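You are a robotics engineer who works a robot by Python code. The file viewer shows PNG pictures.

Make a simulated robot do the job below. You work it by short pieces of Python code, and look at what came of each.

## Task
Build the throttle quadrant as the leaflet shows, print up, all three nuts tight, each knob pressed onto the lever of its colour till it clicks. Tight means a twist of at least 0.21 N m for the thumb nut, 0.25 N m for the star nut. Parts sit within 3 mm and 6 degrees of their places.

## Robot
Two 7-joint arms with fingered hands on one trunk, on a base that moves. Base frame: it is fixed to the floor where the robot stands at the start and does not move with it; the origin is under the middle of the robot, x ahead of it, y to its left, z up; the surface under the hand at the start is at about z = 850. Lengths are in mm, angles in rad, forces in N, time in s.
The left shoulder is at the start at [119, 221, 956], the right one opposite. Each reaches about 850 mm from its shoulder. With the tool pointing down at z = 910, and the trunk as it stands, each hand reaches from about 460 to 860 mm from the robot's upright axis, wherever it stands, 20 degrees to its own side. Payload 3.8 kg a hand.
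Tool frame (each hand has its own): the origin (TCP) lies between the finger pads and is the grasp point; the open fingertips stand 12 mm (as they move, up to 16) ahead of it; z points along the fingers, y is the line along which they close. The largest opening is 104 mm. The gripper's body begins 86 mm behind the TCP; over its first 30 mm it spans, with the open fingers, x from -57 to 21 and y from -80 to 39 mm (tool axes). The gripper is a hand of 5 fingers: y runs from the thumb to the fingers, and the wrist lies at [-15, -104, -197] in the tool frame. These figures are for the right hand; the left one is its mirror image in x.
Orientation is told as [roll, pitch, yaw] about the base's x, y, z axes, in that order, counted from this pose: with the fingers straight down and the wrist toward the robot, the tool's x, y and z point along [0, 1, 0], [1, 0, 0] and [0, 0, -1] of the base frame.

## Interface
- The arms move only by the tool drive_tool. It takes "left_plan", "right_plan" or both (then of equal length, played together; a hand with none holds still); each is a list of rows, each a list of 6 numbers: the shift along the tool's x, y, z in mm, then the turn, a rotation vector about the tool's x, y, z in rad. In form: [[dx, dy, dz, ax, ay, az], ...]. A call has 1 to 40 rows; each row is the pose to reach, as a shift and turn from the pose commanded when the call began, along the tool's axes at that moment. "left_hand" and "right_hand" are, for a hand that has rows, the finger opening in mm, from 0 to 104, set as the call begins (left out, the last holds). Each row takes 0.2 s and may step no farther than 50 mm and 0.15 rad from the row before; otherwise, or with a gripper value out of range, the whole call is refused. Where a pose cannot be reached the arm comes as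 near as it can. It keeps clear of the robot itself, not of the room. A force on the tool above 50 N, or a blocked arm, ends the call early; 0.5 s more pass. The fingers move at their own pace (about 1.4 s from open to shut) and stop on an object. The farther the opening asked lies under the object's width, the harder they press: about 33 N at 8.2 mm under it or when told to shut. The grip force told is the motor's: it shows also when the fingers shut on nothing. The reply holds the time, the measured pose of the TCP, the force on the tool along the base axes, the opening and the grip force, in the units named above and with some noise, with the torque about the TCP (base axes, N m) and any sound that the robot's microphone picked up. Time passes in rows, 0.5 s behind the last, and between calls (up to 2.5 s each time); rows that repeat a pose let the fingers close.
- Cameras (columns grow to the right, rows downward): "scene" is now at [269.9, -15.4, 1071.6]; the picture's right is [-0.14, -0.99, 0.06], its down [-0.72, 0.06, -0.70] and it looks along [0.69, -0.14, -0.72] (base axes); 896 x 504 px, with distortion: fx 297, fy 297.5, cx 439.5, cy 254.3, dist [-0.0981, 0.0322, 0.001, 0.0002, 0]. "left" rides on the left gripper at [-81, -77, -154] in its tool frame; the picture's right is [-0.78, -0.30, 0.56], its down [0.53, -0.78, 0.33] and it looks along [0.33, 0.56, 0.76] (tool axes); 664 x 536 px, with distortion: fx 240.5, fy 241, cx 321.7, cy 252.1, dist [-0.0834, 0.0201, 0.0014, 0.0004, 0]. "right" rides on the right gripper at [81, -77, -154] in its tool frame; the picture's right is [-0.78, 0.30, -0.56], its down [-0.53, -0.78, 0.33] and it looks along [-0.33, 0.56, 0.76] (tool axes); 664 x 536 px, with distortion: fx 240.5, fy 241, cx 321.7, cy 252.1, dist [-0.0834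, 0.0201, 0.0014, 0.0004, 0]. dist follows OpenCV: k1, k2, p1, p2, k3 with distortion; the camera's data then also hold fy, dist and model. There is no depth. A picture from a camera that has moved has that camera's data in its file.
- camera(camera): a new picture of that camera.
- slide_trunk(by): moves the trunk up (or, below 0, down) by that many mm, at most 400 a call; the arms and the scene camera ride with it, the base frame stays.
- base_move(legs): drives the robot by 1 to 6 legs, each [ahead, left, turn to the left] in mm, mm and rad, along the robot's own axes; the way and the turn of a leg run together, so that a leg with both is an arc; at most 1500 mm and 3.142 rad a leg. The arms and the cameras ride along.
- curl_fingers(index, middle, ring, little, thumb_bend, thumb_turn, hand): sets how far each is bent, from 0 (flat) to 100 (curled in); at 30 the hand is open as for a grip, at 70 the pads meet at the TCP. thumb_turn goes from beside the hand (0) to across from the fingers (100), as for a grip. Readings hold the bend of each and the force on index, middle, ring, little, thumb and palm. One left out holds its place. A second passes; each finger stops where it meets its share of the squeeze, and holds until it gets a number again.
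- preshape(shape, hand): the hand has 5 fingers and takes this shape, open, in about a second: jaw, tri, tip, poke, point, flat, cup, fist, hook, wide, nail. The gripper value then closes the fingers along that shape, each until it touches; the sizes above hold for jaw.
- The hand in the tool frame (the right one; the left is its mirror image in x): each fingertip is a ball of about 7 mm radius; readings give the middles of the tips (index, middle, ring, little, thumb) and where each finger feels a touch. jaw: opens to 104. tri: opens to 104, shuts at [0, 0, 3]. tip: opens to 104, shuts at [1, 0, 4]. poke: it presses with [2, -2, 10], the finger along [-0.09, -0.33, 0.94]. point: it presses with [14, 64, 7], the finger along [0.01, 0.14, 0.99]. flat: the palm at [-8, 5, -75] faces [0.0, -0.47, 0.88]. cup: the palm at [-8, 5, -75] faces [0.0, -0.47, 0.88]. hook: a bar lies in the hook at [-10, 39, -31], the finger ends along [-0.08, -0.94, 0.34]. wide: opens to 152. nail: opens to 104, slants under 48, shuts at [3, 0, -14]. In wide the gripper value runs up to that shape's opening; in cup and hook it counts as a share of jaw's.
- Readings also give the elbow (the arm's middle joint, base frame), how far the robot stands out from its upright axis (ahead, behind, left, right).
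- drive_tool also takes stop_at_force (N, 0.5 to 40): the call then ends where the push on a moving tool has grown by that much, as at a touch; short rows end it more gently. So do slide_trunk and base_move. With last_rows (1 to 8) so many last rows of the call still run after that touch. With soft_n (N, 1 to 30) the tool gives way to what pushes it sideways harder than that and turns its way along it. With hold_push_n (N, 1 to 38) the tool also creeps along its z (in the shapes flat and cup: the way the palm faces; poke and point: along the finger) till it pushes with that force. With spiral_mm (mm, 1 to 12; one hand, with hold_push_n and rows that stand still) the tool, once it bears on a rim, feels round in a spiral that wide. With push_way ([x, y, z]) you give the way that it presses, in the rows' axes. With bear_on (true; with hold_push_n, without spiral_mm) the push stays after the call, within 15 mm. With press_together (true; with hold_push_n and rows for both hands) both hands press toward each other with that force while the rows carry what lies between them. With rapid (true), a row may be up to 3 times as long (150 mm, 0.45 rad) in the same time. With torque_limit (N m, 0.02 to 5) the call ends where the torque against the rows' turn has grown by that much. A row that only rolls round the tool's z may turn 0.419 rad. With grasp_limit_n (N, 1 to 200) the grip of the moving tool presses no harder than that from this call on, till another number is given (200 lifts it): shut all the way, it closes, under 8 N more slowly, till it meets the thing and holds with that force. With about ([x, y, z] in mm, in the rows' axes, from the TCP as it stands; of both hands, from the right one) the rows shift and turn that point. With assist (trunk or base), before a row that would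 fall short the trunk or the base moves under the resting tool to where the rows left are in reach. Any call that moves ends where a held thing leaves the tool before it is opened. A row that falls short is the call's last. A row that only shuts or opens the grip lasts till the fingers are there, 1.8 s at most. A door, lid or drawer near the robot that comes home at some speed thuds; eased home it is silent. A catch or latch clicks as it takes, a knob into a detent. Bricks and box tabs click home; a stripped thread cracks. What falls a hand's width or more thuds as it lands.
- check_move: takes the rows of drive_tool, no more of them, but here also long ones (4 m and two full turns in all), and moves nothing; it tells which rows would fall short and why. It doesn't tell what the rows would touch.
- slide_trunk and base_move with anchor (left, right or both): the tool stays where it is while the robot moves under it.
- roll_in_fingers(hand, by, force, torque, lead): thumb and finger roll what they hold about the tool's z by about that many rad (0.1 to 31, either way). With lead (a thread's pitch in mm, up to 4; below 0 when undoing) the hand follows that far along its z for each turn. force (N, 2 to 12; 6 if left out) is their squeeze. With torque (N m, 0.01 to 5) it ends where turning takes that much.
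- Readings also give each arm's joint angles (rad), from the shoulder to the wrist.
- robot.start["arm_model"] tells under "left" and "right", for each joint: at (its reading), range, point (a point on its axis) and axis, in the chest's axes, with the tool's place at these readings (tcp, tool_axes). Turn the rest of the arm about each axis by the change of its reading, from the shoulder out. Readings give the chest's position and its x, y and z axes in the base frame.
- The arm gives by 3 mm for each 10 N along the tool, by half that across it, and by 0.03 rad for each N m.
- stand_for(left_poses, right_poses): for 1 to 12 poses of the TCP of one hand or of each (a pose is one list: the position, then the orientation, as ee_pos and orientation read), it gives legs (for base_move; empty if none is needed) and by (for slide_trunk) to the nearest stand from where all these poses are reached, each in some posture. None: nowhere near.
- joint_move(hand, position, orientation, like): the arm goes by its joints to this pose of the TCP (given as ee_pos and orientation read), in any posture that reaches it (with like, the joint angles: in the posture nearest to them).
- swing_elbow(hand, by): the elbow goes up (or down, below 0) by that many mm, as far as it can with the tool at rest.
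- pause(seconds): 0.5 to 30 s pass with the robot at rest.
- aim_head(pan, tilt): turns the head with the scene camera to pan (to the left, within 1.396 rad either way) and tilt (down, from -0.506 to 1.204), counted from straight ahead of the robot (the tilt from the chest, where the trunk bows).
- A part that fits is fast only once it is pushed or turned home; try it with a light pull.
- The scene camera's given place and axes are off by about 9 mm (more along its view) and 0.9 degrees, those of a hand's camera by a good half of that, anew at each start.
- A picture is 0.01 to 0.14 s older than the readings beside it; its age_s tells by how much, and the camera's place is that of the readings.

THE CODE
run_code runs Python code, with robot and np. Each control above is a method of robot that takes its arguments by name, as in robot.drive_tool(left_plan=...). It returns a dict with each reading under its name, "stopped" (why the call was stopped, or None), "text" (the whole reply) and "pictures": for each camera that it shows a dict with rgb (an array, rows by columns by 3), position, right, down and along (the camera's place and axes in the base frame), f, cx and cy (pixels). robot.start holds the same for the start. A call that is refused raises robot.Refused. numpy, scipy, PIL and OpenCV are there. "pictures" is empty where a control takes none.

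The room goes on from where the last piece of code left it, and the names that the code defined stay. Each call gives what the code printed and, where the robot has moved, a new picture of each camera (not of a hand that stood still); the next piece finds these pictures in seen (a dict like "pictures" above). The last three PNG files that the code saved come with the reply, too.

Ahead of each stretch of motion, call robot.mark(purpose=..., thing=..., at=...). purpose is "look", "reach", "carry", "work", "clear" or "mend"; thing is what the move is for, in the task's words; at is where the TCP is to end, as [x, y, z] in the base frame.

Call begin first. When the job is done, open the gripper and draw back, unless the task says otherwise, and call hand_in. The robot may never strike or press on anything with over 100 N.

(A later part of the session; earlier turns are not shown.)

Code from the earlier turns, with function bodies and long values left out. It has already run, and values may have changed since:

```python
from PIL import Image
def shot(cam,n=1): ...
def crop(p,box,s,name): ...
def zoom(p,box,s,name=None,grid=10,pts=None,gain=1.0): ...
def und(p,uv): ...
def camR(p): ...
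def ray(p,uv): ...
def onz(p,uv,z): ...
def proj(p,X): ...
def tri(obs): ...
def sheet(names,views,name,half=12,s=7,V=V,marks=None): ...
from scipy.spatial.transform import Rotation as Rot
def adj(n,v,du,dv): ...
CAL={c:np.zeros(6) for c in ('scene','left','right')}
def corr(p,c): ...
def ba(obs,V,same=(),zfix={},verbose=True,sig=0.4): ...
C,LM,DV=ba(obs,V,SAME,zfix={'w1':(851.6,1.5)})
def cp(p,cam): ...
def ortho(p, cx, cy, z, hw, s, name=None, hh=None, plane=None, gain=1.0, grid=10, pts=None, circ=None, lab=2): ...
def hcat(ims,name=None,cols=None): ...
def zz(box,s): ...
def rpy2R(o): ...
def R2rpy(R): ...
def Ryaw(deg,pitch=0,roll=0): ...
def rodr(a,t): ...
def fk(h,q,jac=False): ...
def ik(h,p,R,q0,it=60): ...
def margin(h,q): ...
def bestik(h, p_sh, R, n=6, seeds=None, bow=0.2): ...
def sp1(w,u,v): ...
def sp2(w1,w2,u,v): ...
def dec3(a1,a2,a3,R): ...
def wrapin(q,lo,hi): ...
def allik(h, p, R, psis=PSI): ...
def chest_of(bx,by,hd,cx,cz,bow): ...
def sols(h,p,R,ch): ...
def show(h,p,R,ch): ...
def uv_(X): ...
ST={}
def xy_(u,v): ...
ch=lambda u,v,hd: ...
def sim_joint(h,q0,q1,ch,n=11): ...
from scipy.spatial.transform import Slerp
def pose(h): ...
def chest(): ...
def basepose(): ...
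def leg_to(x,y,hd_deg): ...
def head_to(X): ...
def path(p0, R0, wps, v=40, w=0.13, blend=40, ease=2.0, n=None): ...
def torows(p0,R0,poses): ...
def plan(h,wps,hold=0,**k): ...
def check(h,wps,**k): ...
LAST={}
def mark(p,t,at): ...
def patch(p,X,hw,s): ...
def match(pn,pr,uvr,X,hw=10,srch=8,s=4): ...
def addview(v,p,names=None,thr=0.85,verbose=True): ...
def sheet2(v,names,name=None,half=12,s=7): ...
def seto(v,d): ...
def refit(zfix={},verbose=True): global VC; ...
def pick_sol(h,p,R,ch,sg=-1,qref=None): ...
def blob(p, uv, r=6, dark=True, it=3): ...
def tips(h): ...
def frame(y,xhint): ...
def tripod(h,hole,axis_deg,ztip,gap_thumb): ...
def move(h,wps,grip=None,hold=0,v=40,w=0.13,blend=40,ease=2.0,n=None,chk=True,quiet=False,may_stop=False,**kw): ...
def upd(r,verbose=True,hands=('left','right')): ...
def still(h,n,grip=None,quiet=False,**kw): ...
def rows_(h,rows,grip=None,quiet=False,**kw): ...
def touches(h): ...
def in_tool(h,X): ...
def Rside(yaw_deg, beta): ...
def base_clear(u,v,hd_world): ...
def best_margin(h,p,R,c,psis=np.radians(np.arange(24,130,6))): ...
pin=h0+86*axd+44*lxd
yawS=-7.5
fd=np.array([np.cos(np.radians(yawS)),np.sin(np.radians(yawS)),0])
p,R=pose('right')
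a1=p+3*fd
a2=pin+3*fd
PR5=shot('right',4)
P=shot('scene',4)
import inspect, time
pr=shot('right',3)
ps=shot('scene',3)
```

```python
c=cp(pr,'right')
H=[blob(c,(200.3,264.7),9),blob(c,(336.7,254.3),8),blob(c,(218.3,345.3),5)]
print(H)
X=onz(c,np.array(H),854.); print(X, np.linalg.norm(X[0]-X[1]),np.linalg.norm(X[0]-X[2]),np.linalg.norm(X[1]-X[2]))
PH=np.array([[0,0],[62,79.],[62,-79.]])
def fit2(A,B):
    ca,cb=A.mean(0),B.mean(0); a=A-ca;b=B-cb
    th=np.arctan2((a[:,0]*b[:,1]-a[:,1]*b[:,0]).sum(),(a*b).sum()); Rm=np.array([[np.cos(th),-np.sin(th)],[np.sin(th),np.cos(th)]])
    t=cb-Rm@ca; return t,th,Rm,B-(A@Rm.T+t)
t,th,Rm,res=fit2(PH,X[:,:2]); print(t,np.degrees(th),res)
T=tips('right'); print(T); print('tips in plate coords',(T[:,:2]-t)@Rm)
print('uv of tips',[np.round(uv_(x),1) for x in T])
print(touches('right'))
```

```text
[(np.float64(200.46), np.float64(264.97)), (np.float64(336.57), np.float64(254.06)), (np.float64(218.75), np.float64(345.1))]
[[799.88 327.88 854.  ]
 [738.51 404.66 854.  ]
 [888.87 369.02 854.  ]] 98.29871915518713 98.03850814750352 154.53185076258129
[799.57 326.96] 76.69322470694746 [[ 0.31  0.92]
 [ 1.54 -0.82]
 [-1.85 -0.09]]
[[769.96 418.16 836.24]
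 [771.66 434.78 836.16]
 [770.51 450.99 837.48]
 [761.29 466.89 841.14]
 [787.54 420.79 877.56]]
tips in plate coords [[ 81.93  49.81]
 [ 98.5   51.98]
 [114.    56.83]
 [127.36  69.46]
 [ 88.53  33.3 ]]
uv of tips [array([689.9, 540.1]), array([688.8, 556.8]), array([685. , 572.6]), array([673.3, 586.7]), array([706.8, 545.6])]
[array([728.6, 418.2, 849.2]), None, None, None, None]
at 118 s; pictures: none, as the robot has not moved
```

```python
p0,R0=pose('right')
tgt=np.array([776.5,421.5,872.])
mark('reach','grey plate',tgt)
r=move('right',[(tgt,Rside(-7.5,9))],grip=0,n=6,hold=3)
print(tips('right')); print(touches('right'))
```

```text
t120.0 right [775.6 421.1 873.7] [  0.5  80.9 173.2] F [-0.3, -0.2, 0.5] T [-0.02, 0.04, 0.01] w 12.4 g 32.9 ff [14.6, 7.9, 0.1, 0.0, 21.6, 0.0] q [ 1.54  0.45 -1.77  1.09  0.78 -1.35 -1.36]
  >> left_mean force: [-0.21, 0.05, 0.09]
  >> right_mean force: [-0.11, 0.22, -0.45]
  >> right_touch: [[6.8, 13.9, 1.3], [-11.1, 11.9, 1.9], -, -, [1.4, 10.4, -1.2]]
  >> right joints allow a turn about the tool's z of: [3.142, -0.698]
[[775.4  415.05 856.4 ]
 [776.24 430.97 857.18]
 [776.64 450.28 860.11]
 [766.54 464.08 859.95]
 [772.14 420.02 868.96]]
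[array([773.8, 414.5, 859.8]), array([777. , 432.1, 861.6]), None, None, array([772.6, 420.1, 863.6])]
at 120 s; pictures: scene, right
```

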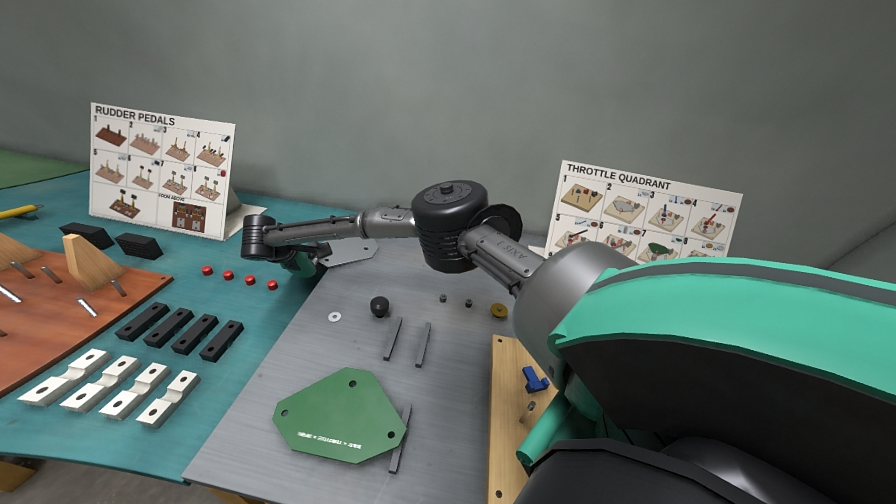

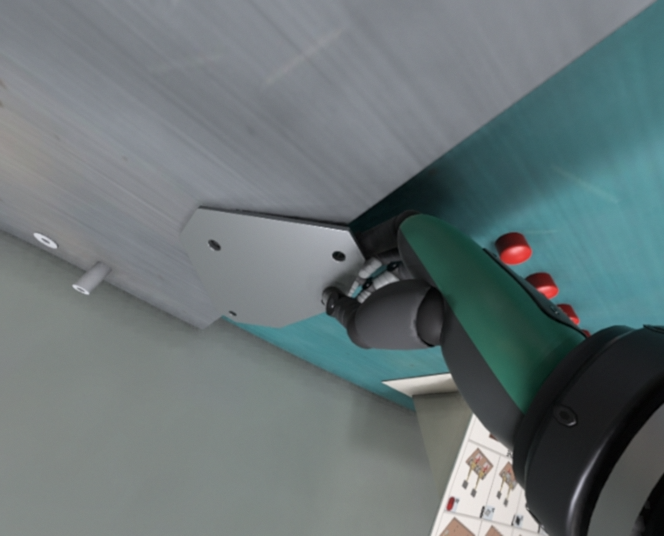

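```python
tgt=np.array([772,421.5,925.])
mark('carry','grey plate',tgt)
r=move('right',[(tgt,Rside(-7.5,3))],v=12,hold=2)
print(tips('right')); print(touches('right'))
pr=shot('right',3); ps=shot('scene',3)
zoom(pr,(130,150,430,380),4,'a.png'); zoom(ps,(230,160,450,300),5,'b.png')
```

```text
t121.8 right [773.8 422.3 924.8] [ -2.8  86.6 169.7] F [0.5, -0.4, -1.2] T [0.11, 0.07, 0.02] w 11.5 g 32.2 ff [19.3, 5.4, 0.0, 0.1, 22.9, 0.1] q [ 1.63  0.48 -1.81  1.19  0.74 -1.44 -1.31]
  >> left_mean force: [0.12, -0.32, 0.27]
  >> right_mean force: [-0.2, -0.15, -1.92]
  >> right_touch: [[8.6, 14.6, 2.6], [-9.0, 8.6, 1.6], -, -, [2.7, 8.5, -0.7]]
  >> right joints allow a turn about the tool's z of: [3.316, -0.873]
[[775.22 414.2  907.3 ]
 [776.76 433.04 912.02]
 [776.29 451.36 911.14]
 [766.3  465.19 909.87]
 [772.57 418.34 921.32]]
[array([774.4, 413.6, 910. ]), array([776.1, 431.1, 916.1]), None, None, array([772.3, 419.8, 916.3])]
at 122 s; pictures: scene, right, a.png, b.png
```

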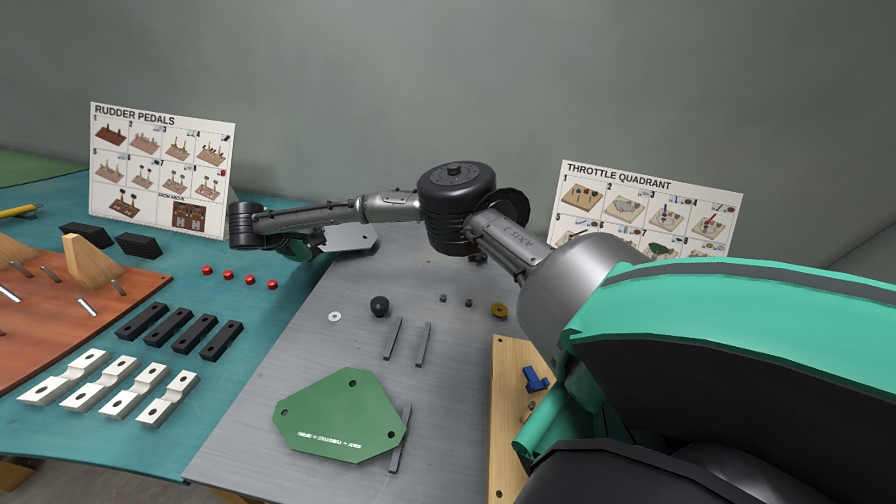

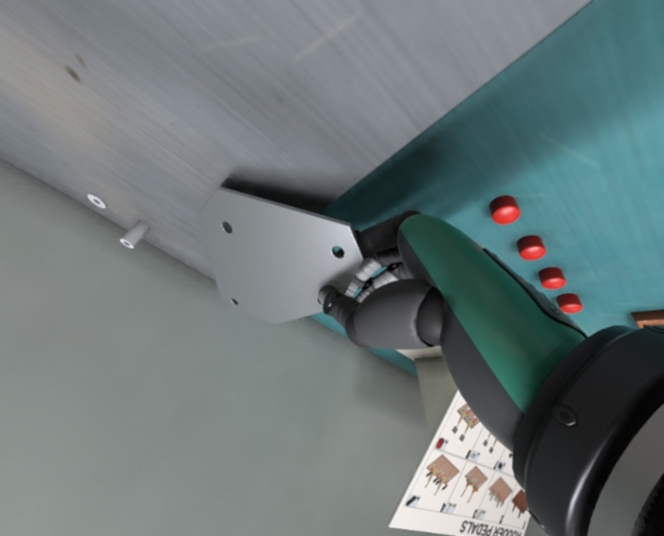

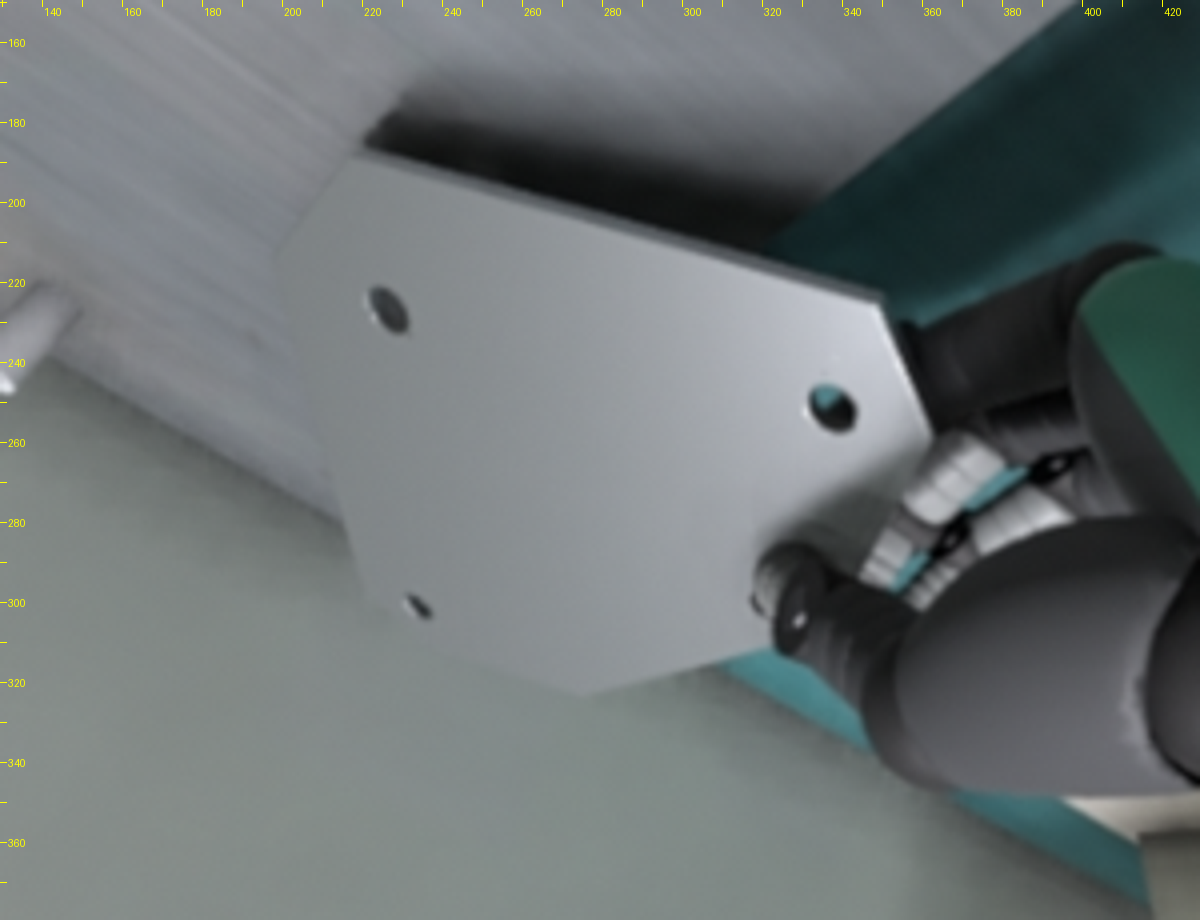

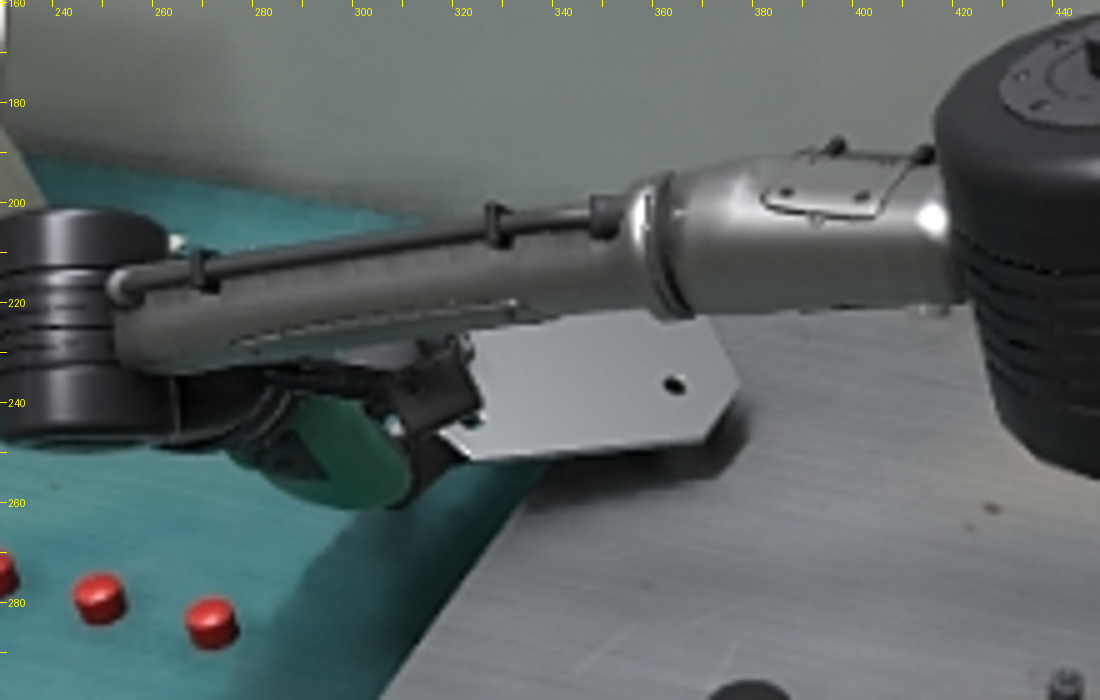

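```python
from scipy.optimize import least_squares
PL={'hc':(0,0),'hl':(62,79),'hr':(62,-79),'c1':(-26,22),'c2':(49.3,97.5),'c3':(73.4,91.5),'c4':(103.7,45.3),'c5':(103.7,-45.3),'c6':(73.4,-91.5),'c7':(49.3,-97.5),'c8':(-26,-22)}
def fitplate(OB,t0,R0,extra=None):
    # OB: list of (cam picture, key, uv, weight); top-face points
    def f(x):
        R=Rot.from_rotvec(x[3:]).as_matrix()@R0; t=x[:3]; r=[]
        for p,k,uv,w in OB: r+=list((proj(p,t+R@np.r_[PL[k],0])[0]-uv)*w)
        if extra: r+=list(extra(t,R))
        return np.array(r)
    s=least_squares(f,np.r_[t0,0,0,0]); R=Rot.from_rotvec(s.x[3:]).as_matrix()@R0
    return s.x[:3],R,s.fun
c=cp(pr,'right'); cs=cp(ps,'scene')
OB=[(c,'hc',blob(c,(226.7,226.7),8),1),(c,'hl',(337.5,251.5),1),(c,'hr',blob(c,(234,301),5),1),(c,'c1',(218,187.5),.6),(c,'c2',(349.5,225.5),.6),(c,'c3',(362.5,259),.6),(c,'c5',(274.5,323),.5),(c,'c8',(197.5,214),.4),
    (cs,'hc',blob(cs,(364.3,236.6),4),1),(cs,'c1',(370,247.5),.6),(cs,'c8',(377.7,236.5),.6),(cs,'c2',(323.3,251.5),.6)]
Rz=lambda d:Rot.from_euler('z',d,degrees=True).as_matrix()
t,R,res=fitplate(OB,np.array([800,330,890.]),Rz(77))
print(t,R,res.round(1))
print('tilt',np.degrees(np.arccos(R[2,2])))
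print({k:(t+R@np.r_[v,0]).round(1) for k,v in PL.items()})
print('tips in plate',(tips('right')-t)@R)
```

```text
[803.69 325.94 889.69] [[ 0.23 -0.96 -0.13]
 [ 0.92  0.26 -0.29]
 [ 0.32 -0.06  0.95]] [ 0.3 -0.3  0.9  0.3 -0.3 -0.2 -0.2  0.2 -0.7 -0.2 -0.1 -0.1  0.2  0.4  0.2 -0.   0.5 -0.3  0.4 -0.3  0.4 -0.   0.9 -0.2]
tilt 18.734231288744628
{'hc': array([803.7, 325.9, 889.7]), 'hl': array([741.7, 403.4, 904.9]), 'hr': array([894. , 362.6, 913.7]), 'c1': array([776.5, 307.7, 880.2]), 'c2': array([720.9, 396.5, 899.8]), 'c3': array([732.2, 417.2, 907.8]), 'c4': array([783.7, 433.1, 919.9]), 'c5': array([871.1, 409.7, 925. ]), 'c6': array([908.7, 369.9, 918.1]), 'c7': array([909. , 346.1, 910.8]), 'c8': array([819. , 296.3, 882.7])}
tips in plate [[ 80.34  49.28  -5.31]
 [ 99.53  52.39  -6.55]
 [116.02  57.64 -12.67]
 [126.06  70.91 -16.57]
 [ 87.98  52.12   7.12]]
at 122 s; pictures: none, as the robot has not moved
```

```python
p,Rt=pose('right'); Gt=Rt.T@(t-p); GR=Rt.T@R
def tool_for(tp,Rp,Gt_=None,GR_=None):
    Gt_=Gt if Gt_ is None else Gt_; GR_=GR if GR_ is None else GR_
    Rn=Rp@GR_.T; return np.array(tp,float)-Rn@Gt_,Rn
print(stC,stL,stR)
tS,thS,_,rs=fit2(PH,np.array([stC[:2],stL[:2],stR[:2]])); print(tS,np.degrees(thS),rs)
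pP,RP=tool_for(np.r_[tS,920],Rz(np.degrees(thS))); print(pP,np.degrees(R2rpy(RP)),RP, uv_(pP))
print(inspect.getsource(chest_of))
res=[]
for u in (-250,-200,-150,-100,-50,0,50):
  for v in (200,300,400,500,600):
    for hd in (-60,-45,-30,-15,0):
        if base_clear(u,v,hd)<40: continue
        m,q=best_margin('right',pP,RP,ch(u,v,hd),np.radians(np.arange(24,130,10)))
        if m>0.05: res.append((m,u,v,hd,np.round(q,2)))
res.sort(key=lambda x:-x[0])
for x in res[:30]: print(x)
```

```text
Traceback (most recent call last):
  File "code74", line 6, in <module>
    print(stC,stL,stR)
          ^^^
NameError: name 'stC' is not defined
at 122 s; pictures: none, as the robot has not moved
```

```python
print({k:np.round(v,1) for k,v in LM.items() if k.startswith('st')})
stC=np.array([323.9,-42.2,925.8]); stL=np.array([398.3,25.3,923.5]); stR=np.array([372.1,-130.6,923.4])
tS,thS,_,rs=fit2(PH,np.array([stC[:2],stL[:2],stR[:2]])); print(tS,np.degrees(thS),rs)
pP,RP=tool_for(np.r_[tS,920],Rz(np.degrees(thS))); print(pP,np.degrees(R2rpy(RP)),RP, uv_(pP))
res=[]
for u in (-250,-200,-150,-100,-50,0,50):
  for v in (200,300,400,500,600):
    for hd in (-60,-45,-30,-15,0):
        if base_clear(u,v,hd)<40: continue
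        m,q=best_margin('right',pP,RP,ch(u,v,hd),np.radians(np.arange(24,130,10)))
        if m>0.05: res.append((m,u,v,hd,np.round(q,2)))
res.sort(key=lambda x:-x[0])
for x in res[:30]: print(x)
for j in robot.start['arm_model']['right']['joints'] if 'joints' in robot.start['arm_model']['right'] else []: print(j['range'])
```

```text
{'star': array([803.8,  47.3, 872.9]), 'stC': array([323.9, -42.2, 925.8]), 'stL': array([398.3,  25.3, 923.5]), 'stR': array([ 372.1, -130.6,  923.4])}
[324.01 -42.3 ] -9.562755715194681 [[-0.11  0.1 ]
 [ 0.03 -0.  ]
 [ 0.08 -0.1 ]]
[424.32  -6.72 929.09] [ 63.64  70.15 150.53] [[-0.95 -0.3  -0.08]
 [ 0.03  0.17 -0.99]
 [ 0.3  -0.94 -0.15]] [419.55  63.78]
(np.float64(0.47713854748443474), -100, 600, -30, array([ 1.66,  0.16, -2.03,  0.62,  1.15, -1.53, -1.63]))
(np.float64(0.46739163713031573), -150, 600, -15, array([ 1.7 ,  0.47, -2.07,  0.74,  1.18, -1.54, -1.58]))
(np.float64(0.4378037773156156), -200, 600, 0, array([ 1.73,  0.77, -2.13,  0.78,  1.21, -1.52, -1.57]))
(np.float64(0.4151320304012289), -100, 600, -15, array([ 1.82,  0.68, -2.15,  1.16,  1.17, -1.59, -1.4 ]))
(np.float64(0.4091012538990828), -50, 600, -30, array([ 1.77,  0.4 , -2.07,  1.09,  1.14, -1.6 , -1.43]))
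(np.float64(0.3812761826265052), -100, 500, -30, array([ 1.75,  0.04, -2.18,  0.79,  1.35, -1.61, -1.43]))
(np.float64(0.3631439166584016), -150, 600, 0, array([ 1.75,  1.02, -2.  ,  1.18,  1.04, -1.64, -1.44]))
(np.float64(0.352660465108098), -200, 500, 0, array([ 1.77,  0.67, -2.13,  0.94,  1.25, -1.65, -1.38]))
(np.float64(0.3313384673627233), -150, 500, -15, array([ 1.73,  0.37, -2.06,  0.88,  1.22, -1.68, -1.4 ]))
(np.float64(0.3236564557409918), -50, 600, -15, array([ 1.93,  0.83, -2.24,  1.45,  1.16, -1.62, -1.28]))
(np.float64(0.32359827760044535), -100, 600, 0, array([ 1.89,  1.18, -2.14,  1.46,  1.03, -1.68, -1.34]))
(np.float64(0.3155805060263974), -150, 500, 0, array([ 1.9 ,  0.84, -2.23,  1.29,  1.26, -1.69, -1.22]))
(np.float64(0.29430458653413893), -150, 400, -15, array([ 1.77,  0.14, -2.2 ,  0.84,  1.44, -1.71, -1.27]))
(np.float64(0.2897747419968031), -200, 400, 0, array([ 1.82,  0.45, -2.28,  0.92,  1.47, -1.69, -1.25]))
(np.float64(0.2864688520007368), -100, 500, -15, array([ 1.82,  0.55, -2.11,  1.25,  1.24, -1.72, -1.22]))
(np.float64(0.27853776284560805), -100, 400, -15, array([ 1.88,  0.3 , -2.23,  1.23,  1.47, -1.73, -1.07]))
(np.float64(0.2724863967085378), -50, 400, -15, array([ 1.96,  0.4 , -2.27,  1.51,  1.49, -1.73, -0.92]))
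(np.float64(0.25932403757296285), -50, 500, -15, array([ 1.9 ,  0.68, -2.17,  1.53,  1.25, -1.75, -1.09]))
(np.float64(0.2561875225594636), -100, 400, -30, array([ 1.74, -0.15, -2.16,  0.75,  1.41, -1.72, -1.32]))
(np.float64(0.2445915494427049), -100, 300, -15, array([ 1.9 ,  0.  , -2.32,  1.07,  1.7 , -1.73, -1.01]))
(np.float64(0.24286087940489764), -50, 300, -15, array([ 1.99,  0.09, -2.32,  1.37,  1.73, -1.71, -0.84]))
(np.float64(0.23231458417016437), -50, 300, 0, array([ 2.03,  0.51, -2.32,  1.67,  1.65, -1.77, -0.66]))
(np.float64(0.23106995078745785), -150, 300, -15, array([ 1.74, -0.16, -2.33,  0.59,  1.65, -1.75, -1.27]))
(np.float64(0.22436035218595052), -200, 300, 0, array([ 1.75,  0.21, -2.22,  0.74,  1.52, -1.78, -1.21]))
(np.float64(0.22268052774262692), -100, 300, 0, array([ 1.96,  0.45, -2.29,  1.44,  1.61, -1.78, -0.81]))
(np.float64(0.2206082009118453), -100, 500, 0, array([ 2.03,  0.96, -2.35,  1.56,  1.26, -1.71, -1.09]))
(np.float64(0.22023795700523685), -150, 400, 0, array([ 1.95,  0.58, -2.35,  1.28,  1.49, -1.7 , -1.06]))
(np.float64(0.2188936032581461), -150, 300, 0, array([ 1.87,  0.36, -2.25,  1.15,  1.57, -1.79, -0.98]))
(np.float64(0.2178286982116635), 0, 200, 0, array([ 2.08,  0.2 , -2.35,  1.66,  1.93, -1.7 , -0.49]))
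(np.float64(0.21543493939445524), -100, 200, 0, array([ 1.94,  0.12, -2.35,  1.2 ,  1.84, -1.77, -0.8 ]))
at 122 s; pictures: none, as the robot has not moved
```

```python
def arc_poses(legs,n=10,start=None):
    b,hd=basepose() if start is None else start; out=[]; b=np.array(b,float)
    for a,l,th in legs:
        for k in range(1,n+1):
            s=k/n; t_=th*s
            Vm=np.eye(2)*s if abs(th)<1e-6 else np.array([[np.sin(t_),-(1-np.cos(t_))],[1-np.cos(t_),np.sin(t_)]])/th
            d=Vm@[a,l]; q=b+np.array([[np.cos(hd),-np.sin(hd)],[np.sin(hd),np.cos(hd)]])@d; out.append((q,hd+t_))
        b,hd=out[-1]
    return out
goal=(-90,340,-15); gx,gy=xy_(goal[0],goal[1])
leg=leg_to(gx,gy,goal[2]); print(leg)
for q,h_ in arc_poses([leg]):
    u_,v_=uv_(np.r_[q,0]); print(round(u_),round(v_),round(np.degrees(h_)),round(base_clear(u_,v_,np.degrees(h_))))
def to_now(pw,Rw,g):
    # world pose at future stand g=(x,y,hd) -> the same pose relative to the robot as it stands now
    b,hd=basepose(); Rr=Rz(np.degrees(hd)-g[2]); return np.r_[b,0]+Rr@(np.array(pw)-[g[0],g[1],0]),Rr@Rw
pc,Rc=to_now(pP+[0,0,75],RP,(gx,gy,goal[2])); print(pc,np.degrees(R2rpy(Rc)))
p,Rt=pose('right')
check('right',[(p+[-15,-5,60],Slerp([0,1],Rot.from_matrix([Rt,Rc]))([.4])[0].as_matrix()),(pc,Rc)],v=22,w=.07)
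print(show('right',pc,Rc,chest()))
print(show('right',pP,RP,ch(*goal)))
```

```text
[-57.31113679681169, 226.20039901975534, -1.048046087267871]
28 176 39 92
8 188 33 97
-11 201 27 102
-28 217 21 104
-43 234 15 105
-57 253 9 105
-69 274 3 105
-78 295 -3 103
-85 317 -9 100
-90 340 -15 96
[ 613.76  373.27 1004.09] [  63.64   70.15 -149.43]
13 rows: every row is in reach
right fingertips at the last pose, as now bent (base frame): [[605.0, 361.0, 989.0], [615.0, 378.0, 988.0], [622.0, 392.0, 982.0], [619.0, 410.0, 978.0], [608.0, 369.0, 1001.0]]
j6+ psi   30..  66 best  42 m0.23 q[ 2.1  0.1 -2.3  1.3 -1.4  1.8  2.1] ez1259 | j6- psi   30..  66 best  42 m0.23 q[ 2.1  0.1 -2.3  1.3  1.7 -1.8 -1. ] ez1259
j6+ psi -168..  78 best  48 m0.28 q[ 1.9  0.1 -2.3  1.2 -1.5  1.7  2.2] ez1205 | j6- psi -168..  78 best  48 m0.28 q[ 1.9  0.1 -2.3  1.2  1.6 -1.7 -1. ] ez1205
at 122 s; pictures: scene
```

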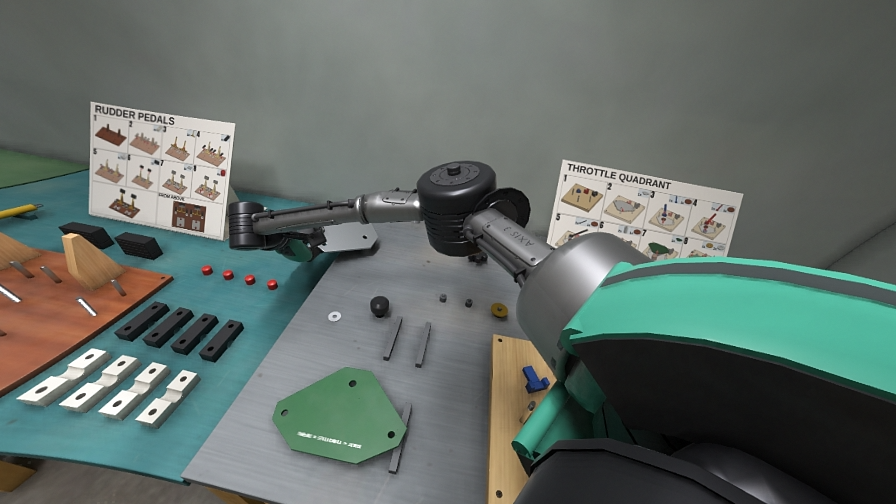

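```python
mark('carry','grey plate',pP+[0,0,75])
r=move('right',[(p+[-15,-5,60],Slerp([0,1],Rot.from_matrix([Rt,Rc]))([.4])[0].as_matrix()),(pc,Rc)],v=22,w=.07)
print(touches('right'))
assert ST['right_finger forces'][4]>10
r=robot.base_move(legs=[leg]); LAST['r']=r; upd(r); print(r['stopped'],basepose())
r=robot.aim_head(**head_to([370,-40,900])); LAST['r']=r; upd(r,False)
pr=shot('right',3); ps=shot('scene',3); pl=shot('left',3)
Image.fromarray(pr['rgb']).resize((1328,1072)).save('a.png'); Image.fromarray(ps['rgb']).resize((1792,1008)).save('b.png')
```

```text
t124.9 right [ 612.   372.8 1004.2] [  64.3   70.5 -148.7] F [-0.1, -0.7, -2.1] T [0.15, 0.04, 0.01] w 10.8 g 33.3 ff [18.1, 6.7, 0.1, 0.1, 23.0, 0.0] q [ 1.89  0.3  -1.95  1.31  1.39 -2.01 -1.03]
  >> right_touch: [[7.9, 15.2, 2.8], [-7.9, 7.9, 2.2], -, -, [0.8, 8.1, -1.6]]
  >> right joints allow a turn about the tool's z of: [2.269, -0.524]
[array([606. , 362.2, 991.8]), array([615.5, 376.6, 994.1]), None, None, array([608. , 371.6, 997. ])]
t128.0 left [ 489.9  401.6 1104.8] [ -0.1   0.1 -14. ] F [0.7, -0.2, 0.1] T [0.01, 0.0, -0.02] w 103.7 g 0.0 ff [0.0, 0.0, 0.1, 0.1, 0.0, 0.0] q [ 1.85  1.02 -1.3   2.05  1.28 -1.55  1.  ]
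t128.0 right [ 427.1   -1.8 1003.2] [ 64.3  70.7 151.9] F [0.6, 0.4, -2.8] T [0.1, -0.12, -0.01] w 11.4 g 32.9 ff [17.1, 8.1, 0.1, 0.1, 23.3, 0.0] q [ 1.89  0.3  -1.95  1.3   1.39 -2.01 -1.03]
  >> right_touch: [[8.1, 13.0, 2.6], [-9.4, 10.6, 3.1], -, -, [0.1, 8.4, -1.6]]
None (array([-28.1, 349.5]), np.float64(-0.24660373142881362))
  >> right_touch: [[7.6, 12.7, 3.8], [-9.2, 10.5, 3.1], -, -, [0.0, 7.9, -1.1]]
at 129 s; pictures: scene, right, left, a.png, b.png
```

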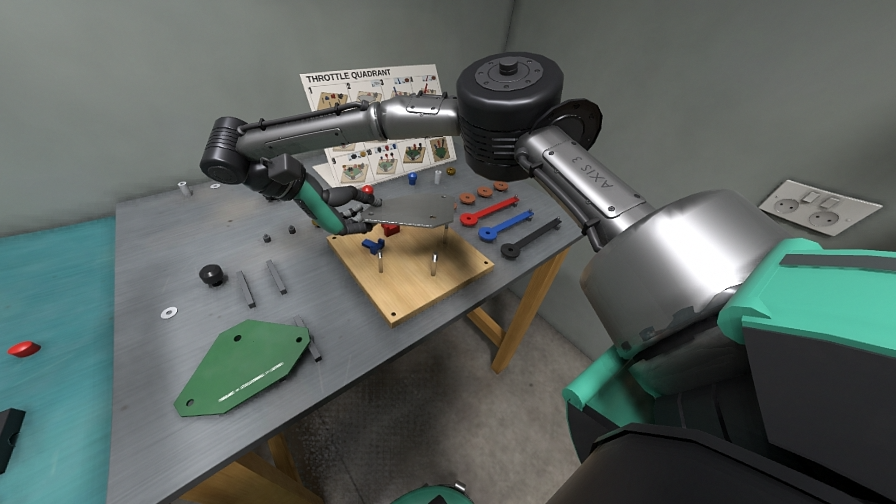

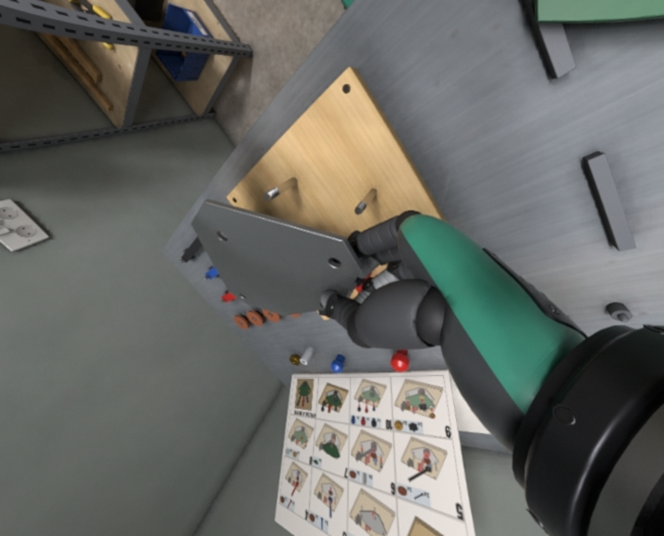

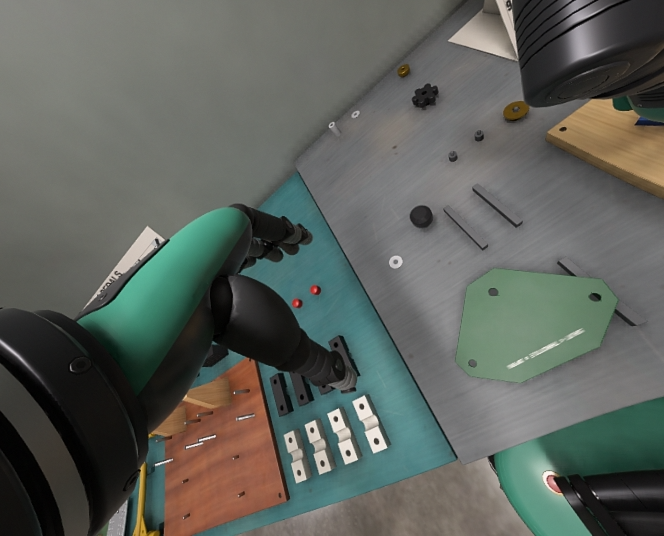

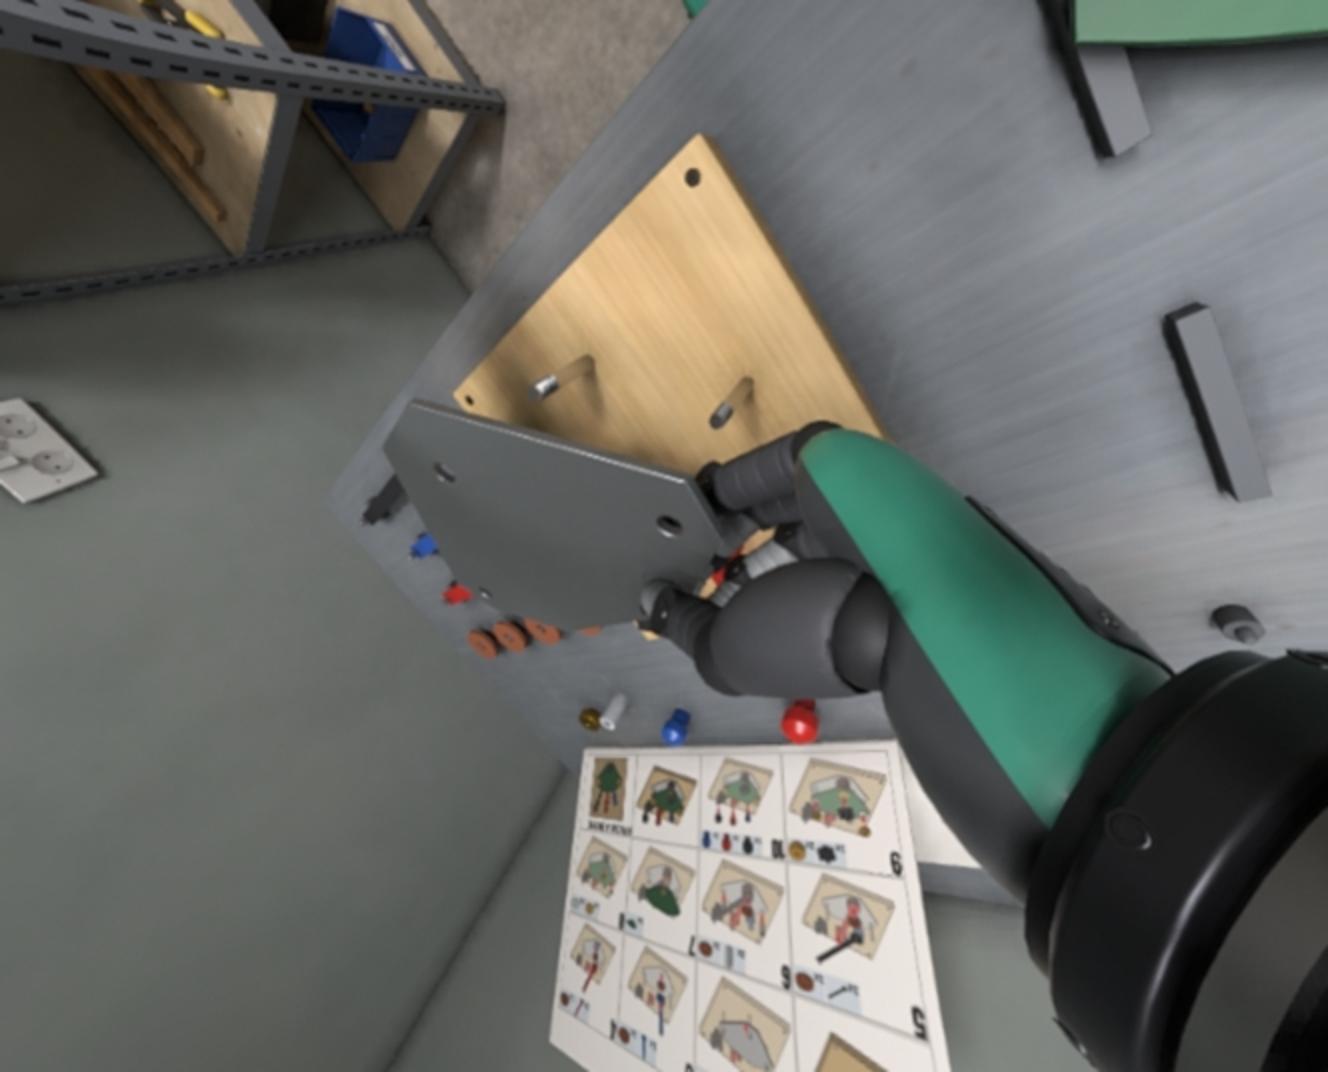

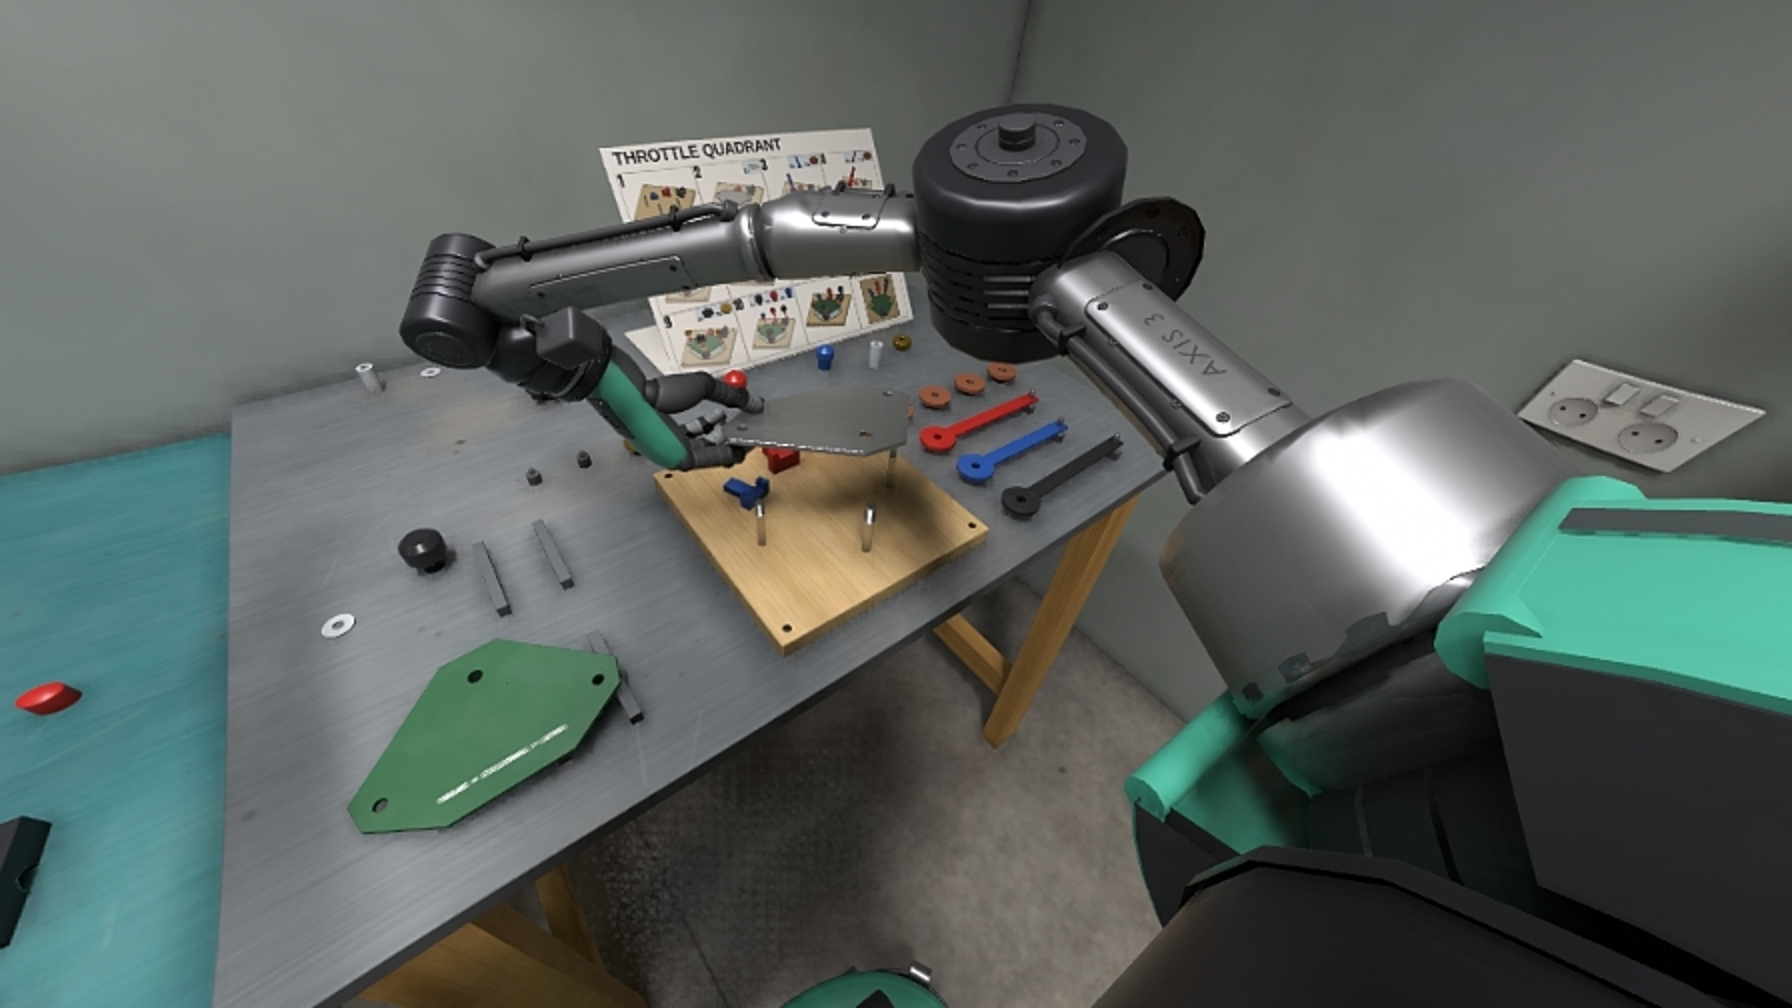

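```python
c=cp(pr,'right'); cs=cp(ps,'scene')
print({k:np.round(v,1) for k,v in LM.items()})
P=np.array([v for v in LM.values()])
zoom(c,(180,170,390,335),6,'a.png',pts=proj(c,P),gain=1.3); zoom(cs,(320,180,510,330),6,'b.png',pts=proj(cs,P),gain=1.2)
```

```text
{'scrFL': array([541.7,  34.8, 869. ]), 'scrFR': array([ 504.5, -186.1,  869. ]), 'scrNL': array([307.8,  73.9, 869. ]), 'scrNR': array([ 270.6, -146.9,  869. ]), 'w1': array([585.8, 344.9, 851. ]), 'w2': array([963.6, 140.8, 850.9]), 'sp2': array([964.3, 207.7, 883.4]), 'sp1': array([ 579.3, -338.4,  883.5]), 'tn2': array([925.6,  -4.9, 865.5]), 'tn1': array([ 586.9, -408.2,  865.6]), 'star': array([803.8,  47.3, 872.9]), 'gh0': array([816.4, 189.6, 853.4]), 'gh1': array([905. , 237.6, 853.5]), 'gh2': array([749. , 263.5, 853.5]), 'ch0': array([446.9, 280.2, 862.2]), 'ch1': array([372.7, 212.4, 869.8]), 'ch2': array([398.3, 367.3, 855.6]), 'stC': array([323.9, -42.2, 925.8]), 'stL': array([398.3,  25.3, 923.5]), 'stR': array([ 372.1, -130.6,  923.4]), 'redH': array([ 393. , -246.6,  865.8]), 'bluH': array([ 327.9, -235.8,  865.8]), 'blkH': array([ 257.8, -225.7,  865.8]), 'd1': array([ 465.9, -253.7,  865.7]), 'd2': array([ 454.7, -320.8,  865.7]), 'd3': array([ 443.2, -387.8,  865.7]), 'd4': array([ 431.9, -454.8,  865.7]), 'gold': array([623.7,  21.1, 863.7]), 'leafTL': array([ 854.1, -105.1, 1116.3]), 'leafBL': array([703.9, -82.8, 855.7]), 'leafBR': array([ 640.9, -502.6,  854.3]), 'redK': array([ 645.2, -132.2,  875.1]), 'bluK': array([ 625.8, -277.8,  873.4]), 'blkK': array([603.9, 260.4, 878.3])}
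at 129 s; pictures: a.png, b.png
```

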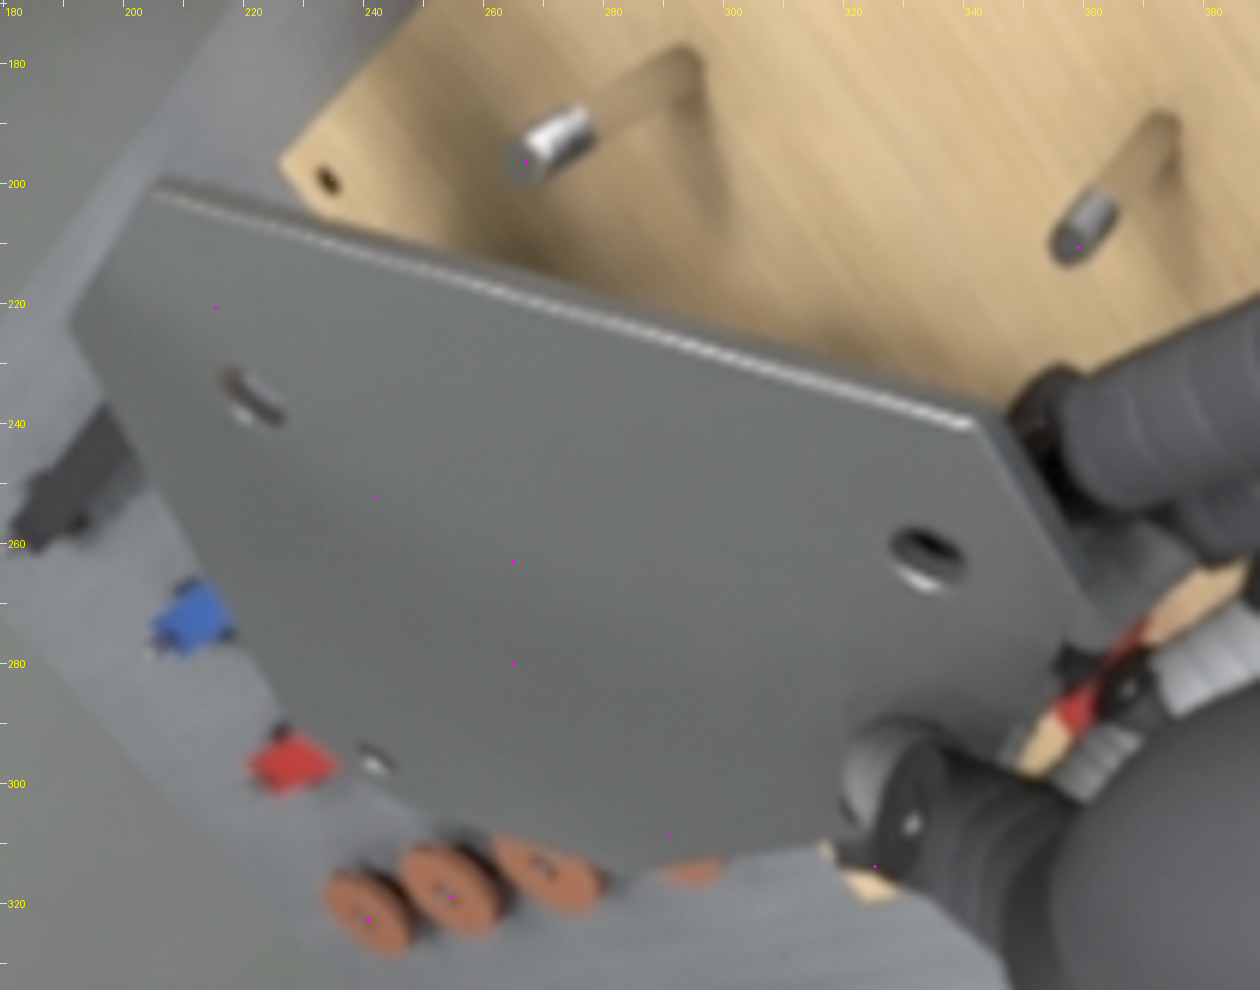

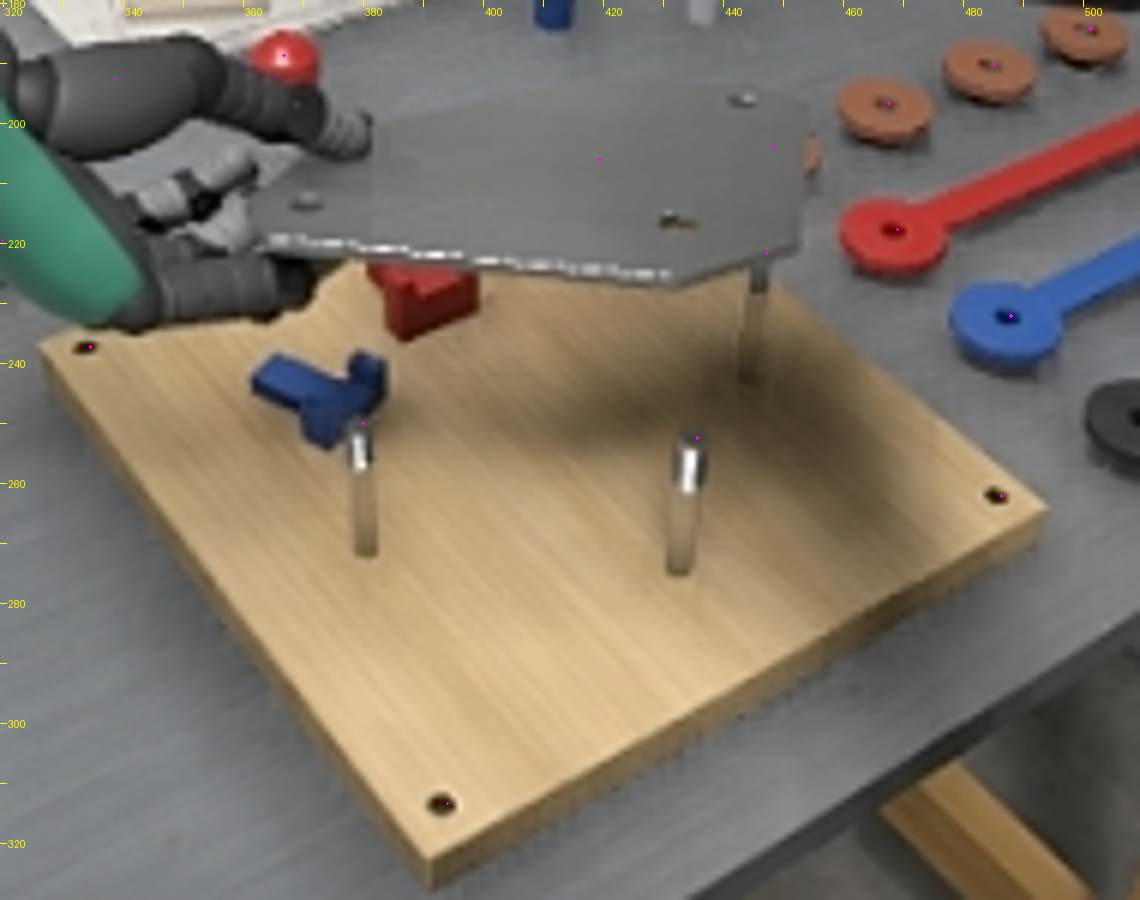

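```python
def relock(p,pairs,sp=1.5,sr=0.006):
    # small pose correction of a picture from known points [(X,uv)]
    def mk(x):
        q=dict(p); Rr=Rot.from_rotvec(x[3:]).as_matrix(); q['position']=np.array(p['position'])+x[:3]
        for k in('right','down','along'): q[k]=Rr@np.array(p[k])
        return q
    X=np.array([a for a,_ in pairs]); U=np.array([b for _,b in pairs])
    s=least_squares(lambda x:np.r_[((proj(mk(x),X)-U)/0.4).ravel(),x[:3]/sp,x[3:]/sr],np.zeros(6))
    q=mk(s.x); print('relock',s.x[:3].round(1),np.degrees(s.x[3:]).round(2),'res',np.abs(proj(q,X)-U).max().round(2)); return q
def autolock(p,names,r=4,extra=(),**k):
    pairs=[]
    for n in names:
        uv=proj(p,LM[n])[0]; pairs.append((LM[n],blob(p,uv,r)))
    return relock(p,pairs+list(extra),**k)
c2=autolock(c,['scrNR','scrNL'],5,[(stC,(266.5,196)),(stL,(357.3,210)),(LM['d4'],(240.5,322)),(LM['d3'],(254.3,318.2))])
cs2=autolock(cs,['scrFL','scrNL','scrNR','redH','bluH','ch0','ch1'],4,[(stC,(434.5,252.5)),(stL,(379.3,250))])
OB=[(c2,'hc',(221.8,236),1),(c2,'hl',(334.3,262.5),1),(c2,'hr',(241.8,296),1),(c2,'c1',(204.5,201),.6),(c2,'c2',(342,240.5),.6),(c2,'c8',(190.5,223),.6),(c2,'c5',(282,315.5),.2),
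    (cs2,'hc',(432.3,216.3),1),(cs2,'hl',(370.5,213),1),(cs2,'hr',(443,196),1),(cs2,'c1',(432,225.3),.4),(cs2,'c8',(452.5,219),.4),(cs2,'c7',(454.5,196.8),.4)]
t,R,res=fitplate(OB,np.array([324,-42,1000.]),Rz(-9.5))
def rep(t,R):
    print('t',t.round(1),'yaw',np.degrees(np.arctan2(R[1,0],R[0,0])).round(2),'slope a,l',np.degrees(np.arcsin(R[2,:2])).round(1))
    print({k:(t+R@np.r_[PL[k],0]).round(1) for k in('hc','hl','hr')})
rep(t,R); print(res.round(1)); print('tips in plate',(tips('right')-t)@R)
p,Rt=pose('right'); Gt=Rt.T@(t-p); GR=Rt.T@R
pP,RP=tool_for(np.r_[tS,920],Rz(np.degrees(thS))); print(pP,np.degrees(R2rpy(RP)),RP)
print(show('right',pP,RP,chest()))
```

```text
relock [0.8 1.8 1.9] [ 0.06 -0.05  0.04] res 0.39
relock [ 0.1 -0.9  0.6] [-0.03  0.15 -0.02] res 0.89
t [ 334.   -37.3 1003.8] yaw -7.77 slope a,l [-9.1  6.8]
{'hc': array([ 334. ,  -37.3, 1003.8]), 'hl': array([ 406.7,   31.9, 1003.3]), 'hr': array([ 382.5, -123.1,  984.6])}
[-0.  -0.3  0.3  0.1  0.3 -0.1 -0.2  0.  -0.1 -0.   0.2  0.   0.2 -0.   0.  -0.2  0.1 -0.   0.4 -0.4  0.   0.   0.2  0.   0.1 -0.3]
tips in plate [[ 78.4   47.32  -8.15]
 [ 95.02  50.    -9.48]
 [113.91  54.2  -10.97]
 [124.71  66.91 -14.76]
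 [ 86.06  51.63   4.89]]
[418.77  -6.51 927.2 ] [ 86.37  81.   172.22] [[-0.99 -0.15 -0.07]
 [ 0.07  0.02 -1.  ]
 [ 0.16 -0.99 -0.01]]
j6+ psi -174..  72 best  48 m0.26 q[ 1.9  0.2 -2.3  1.3 -1.7  1.8  2.4] ez1202 | j6- psi -174..  72 best  48 m0.26 q[ 1.9  0.2 -2.3  1.3  1.5 -1.8 -0.8] ez1202
at 129 s; pictures: none, as the robot has not moved
```

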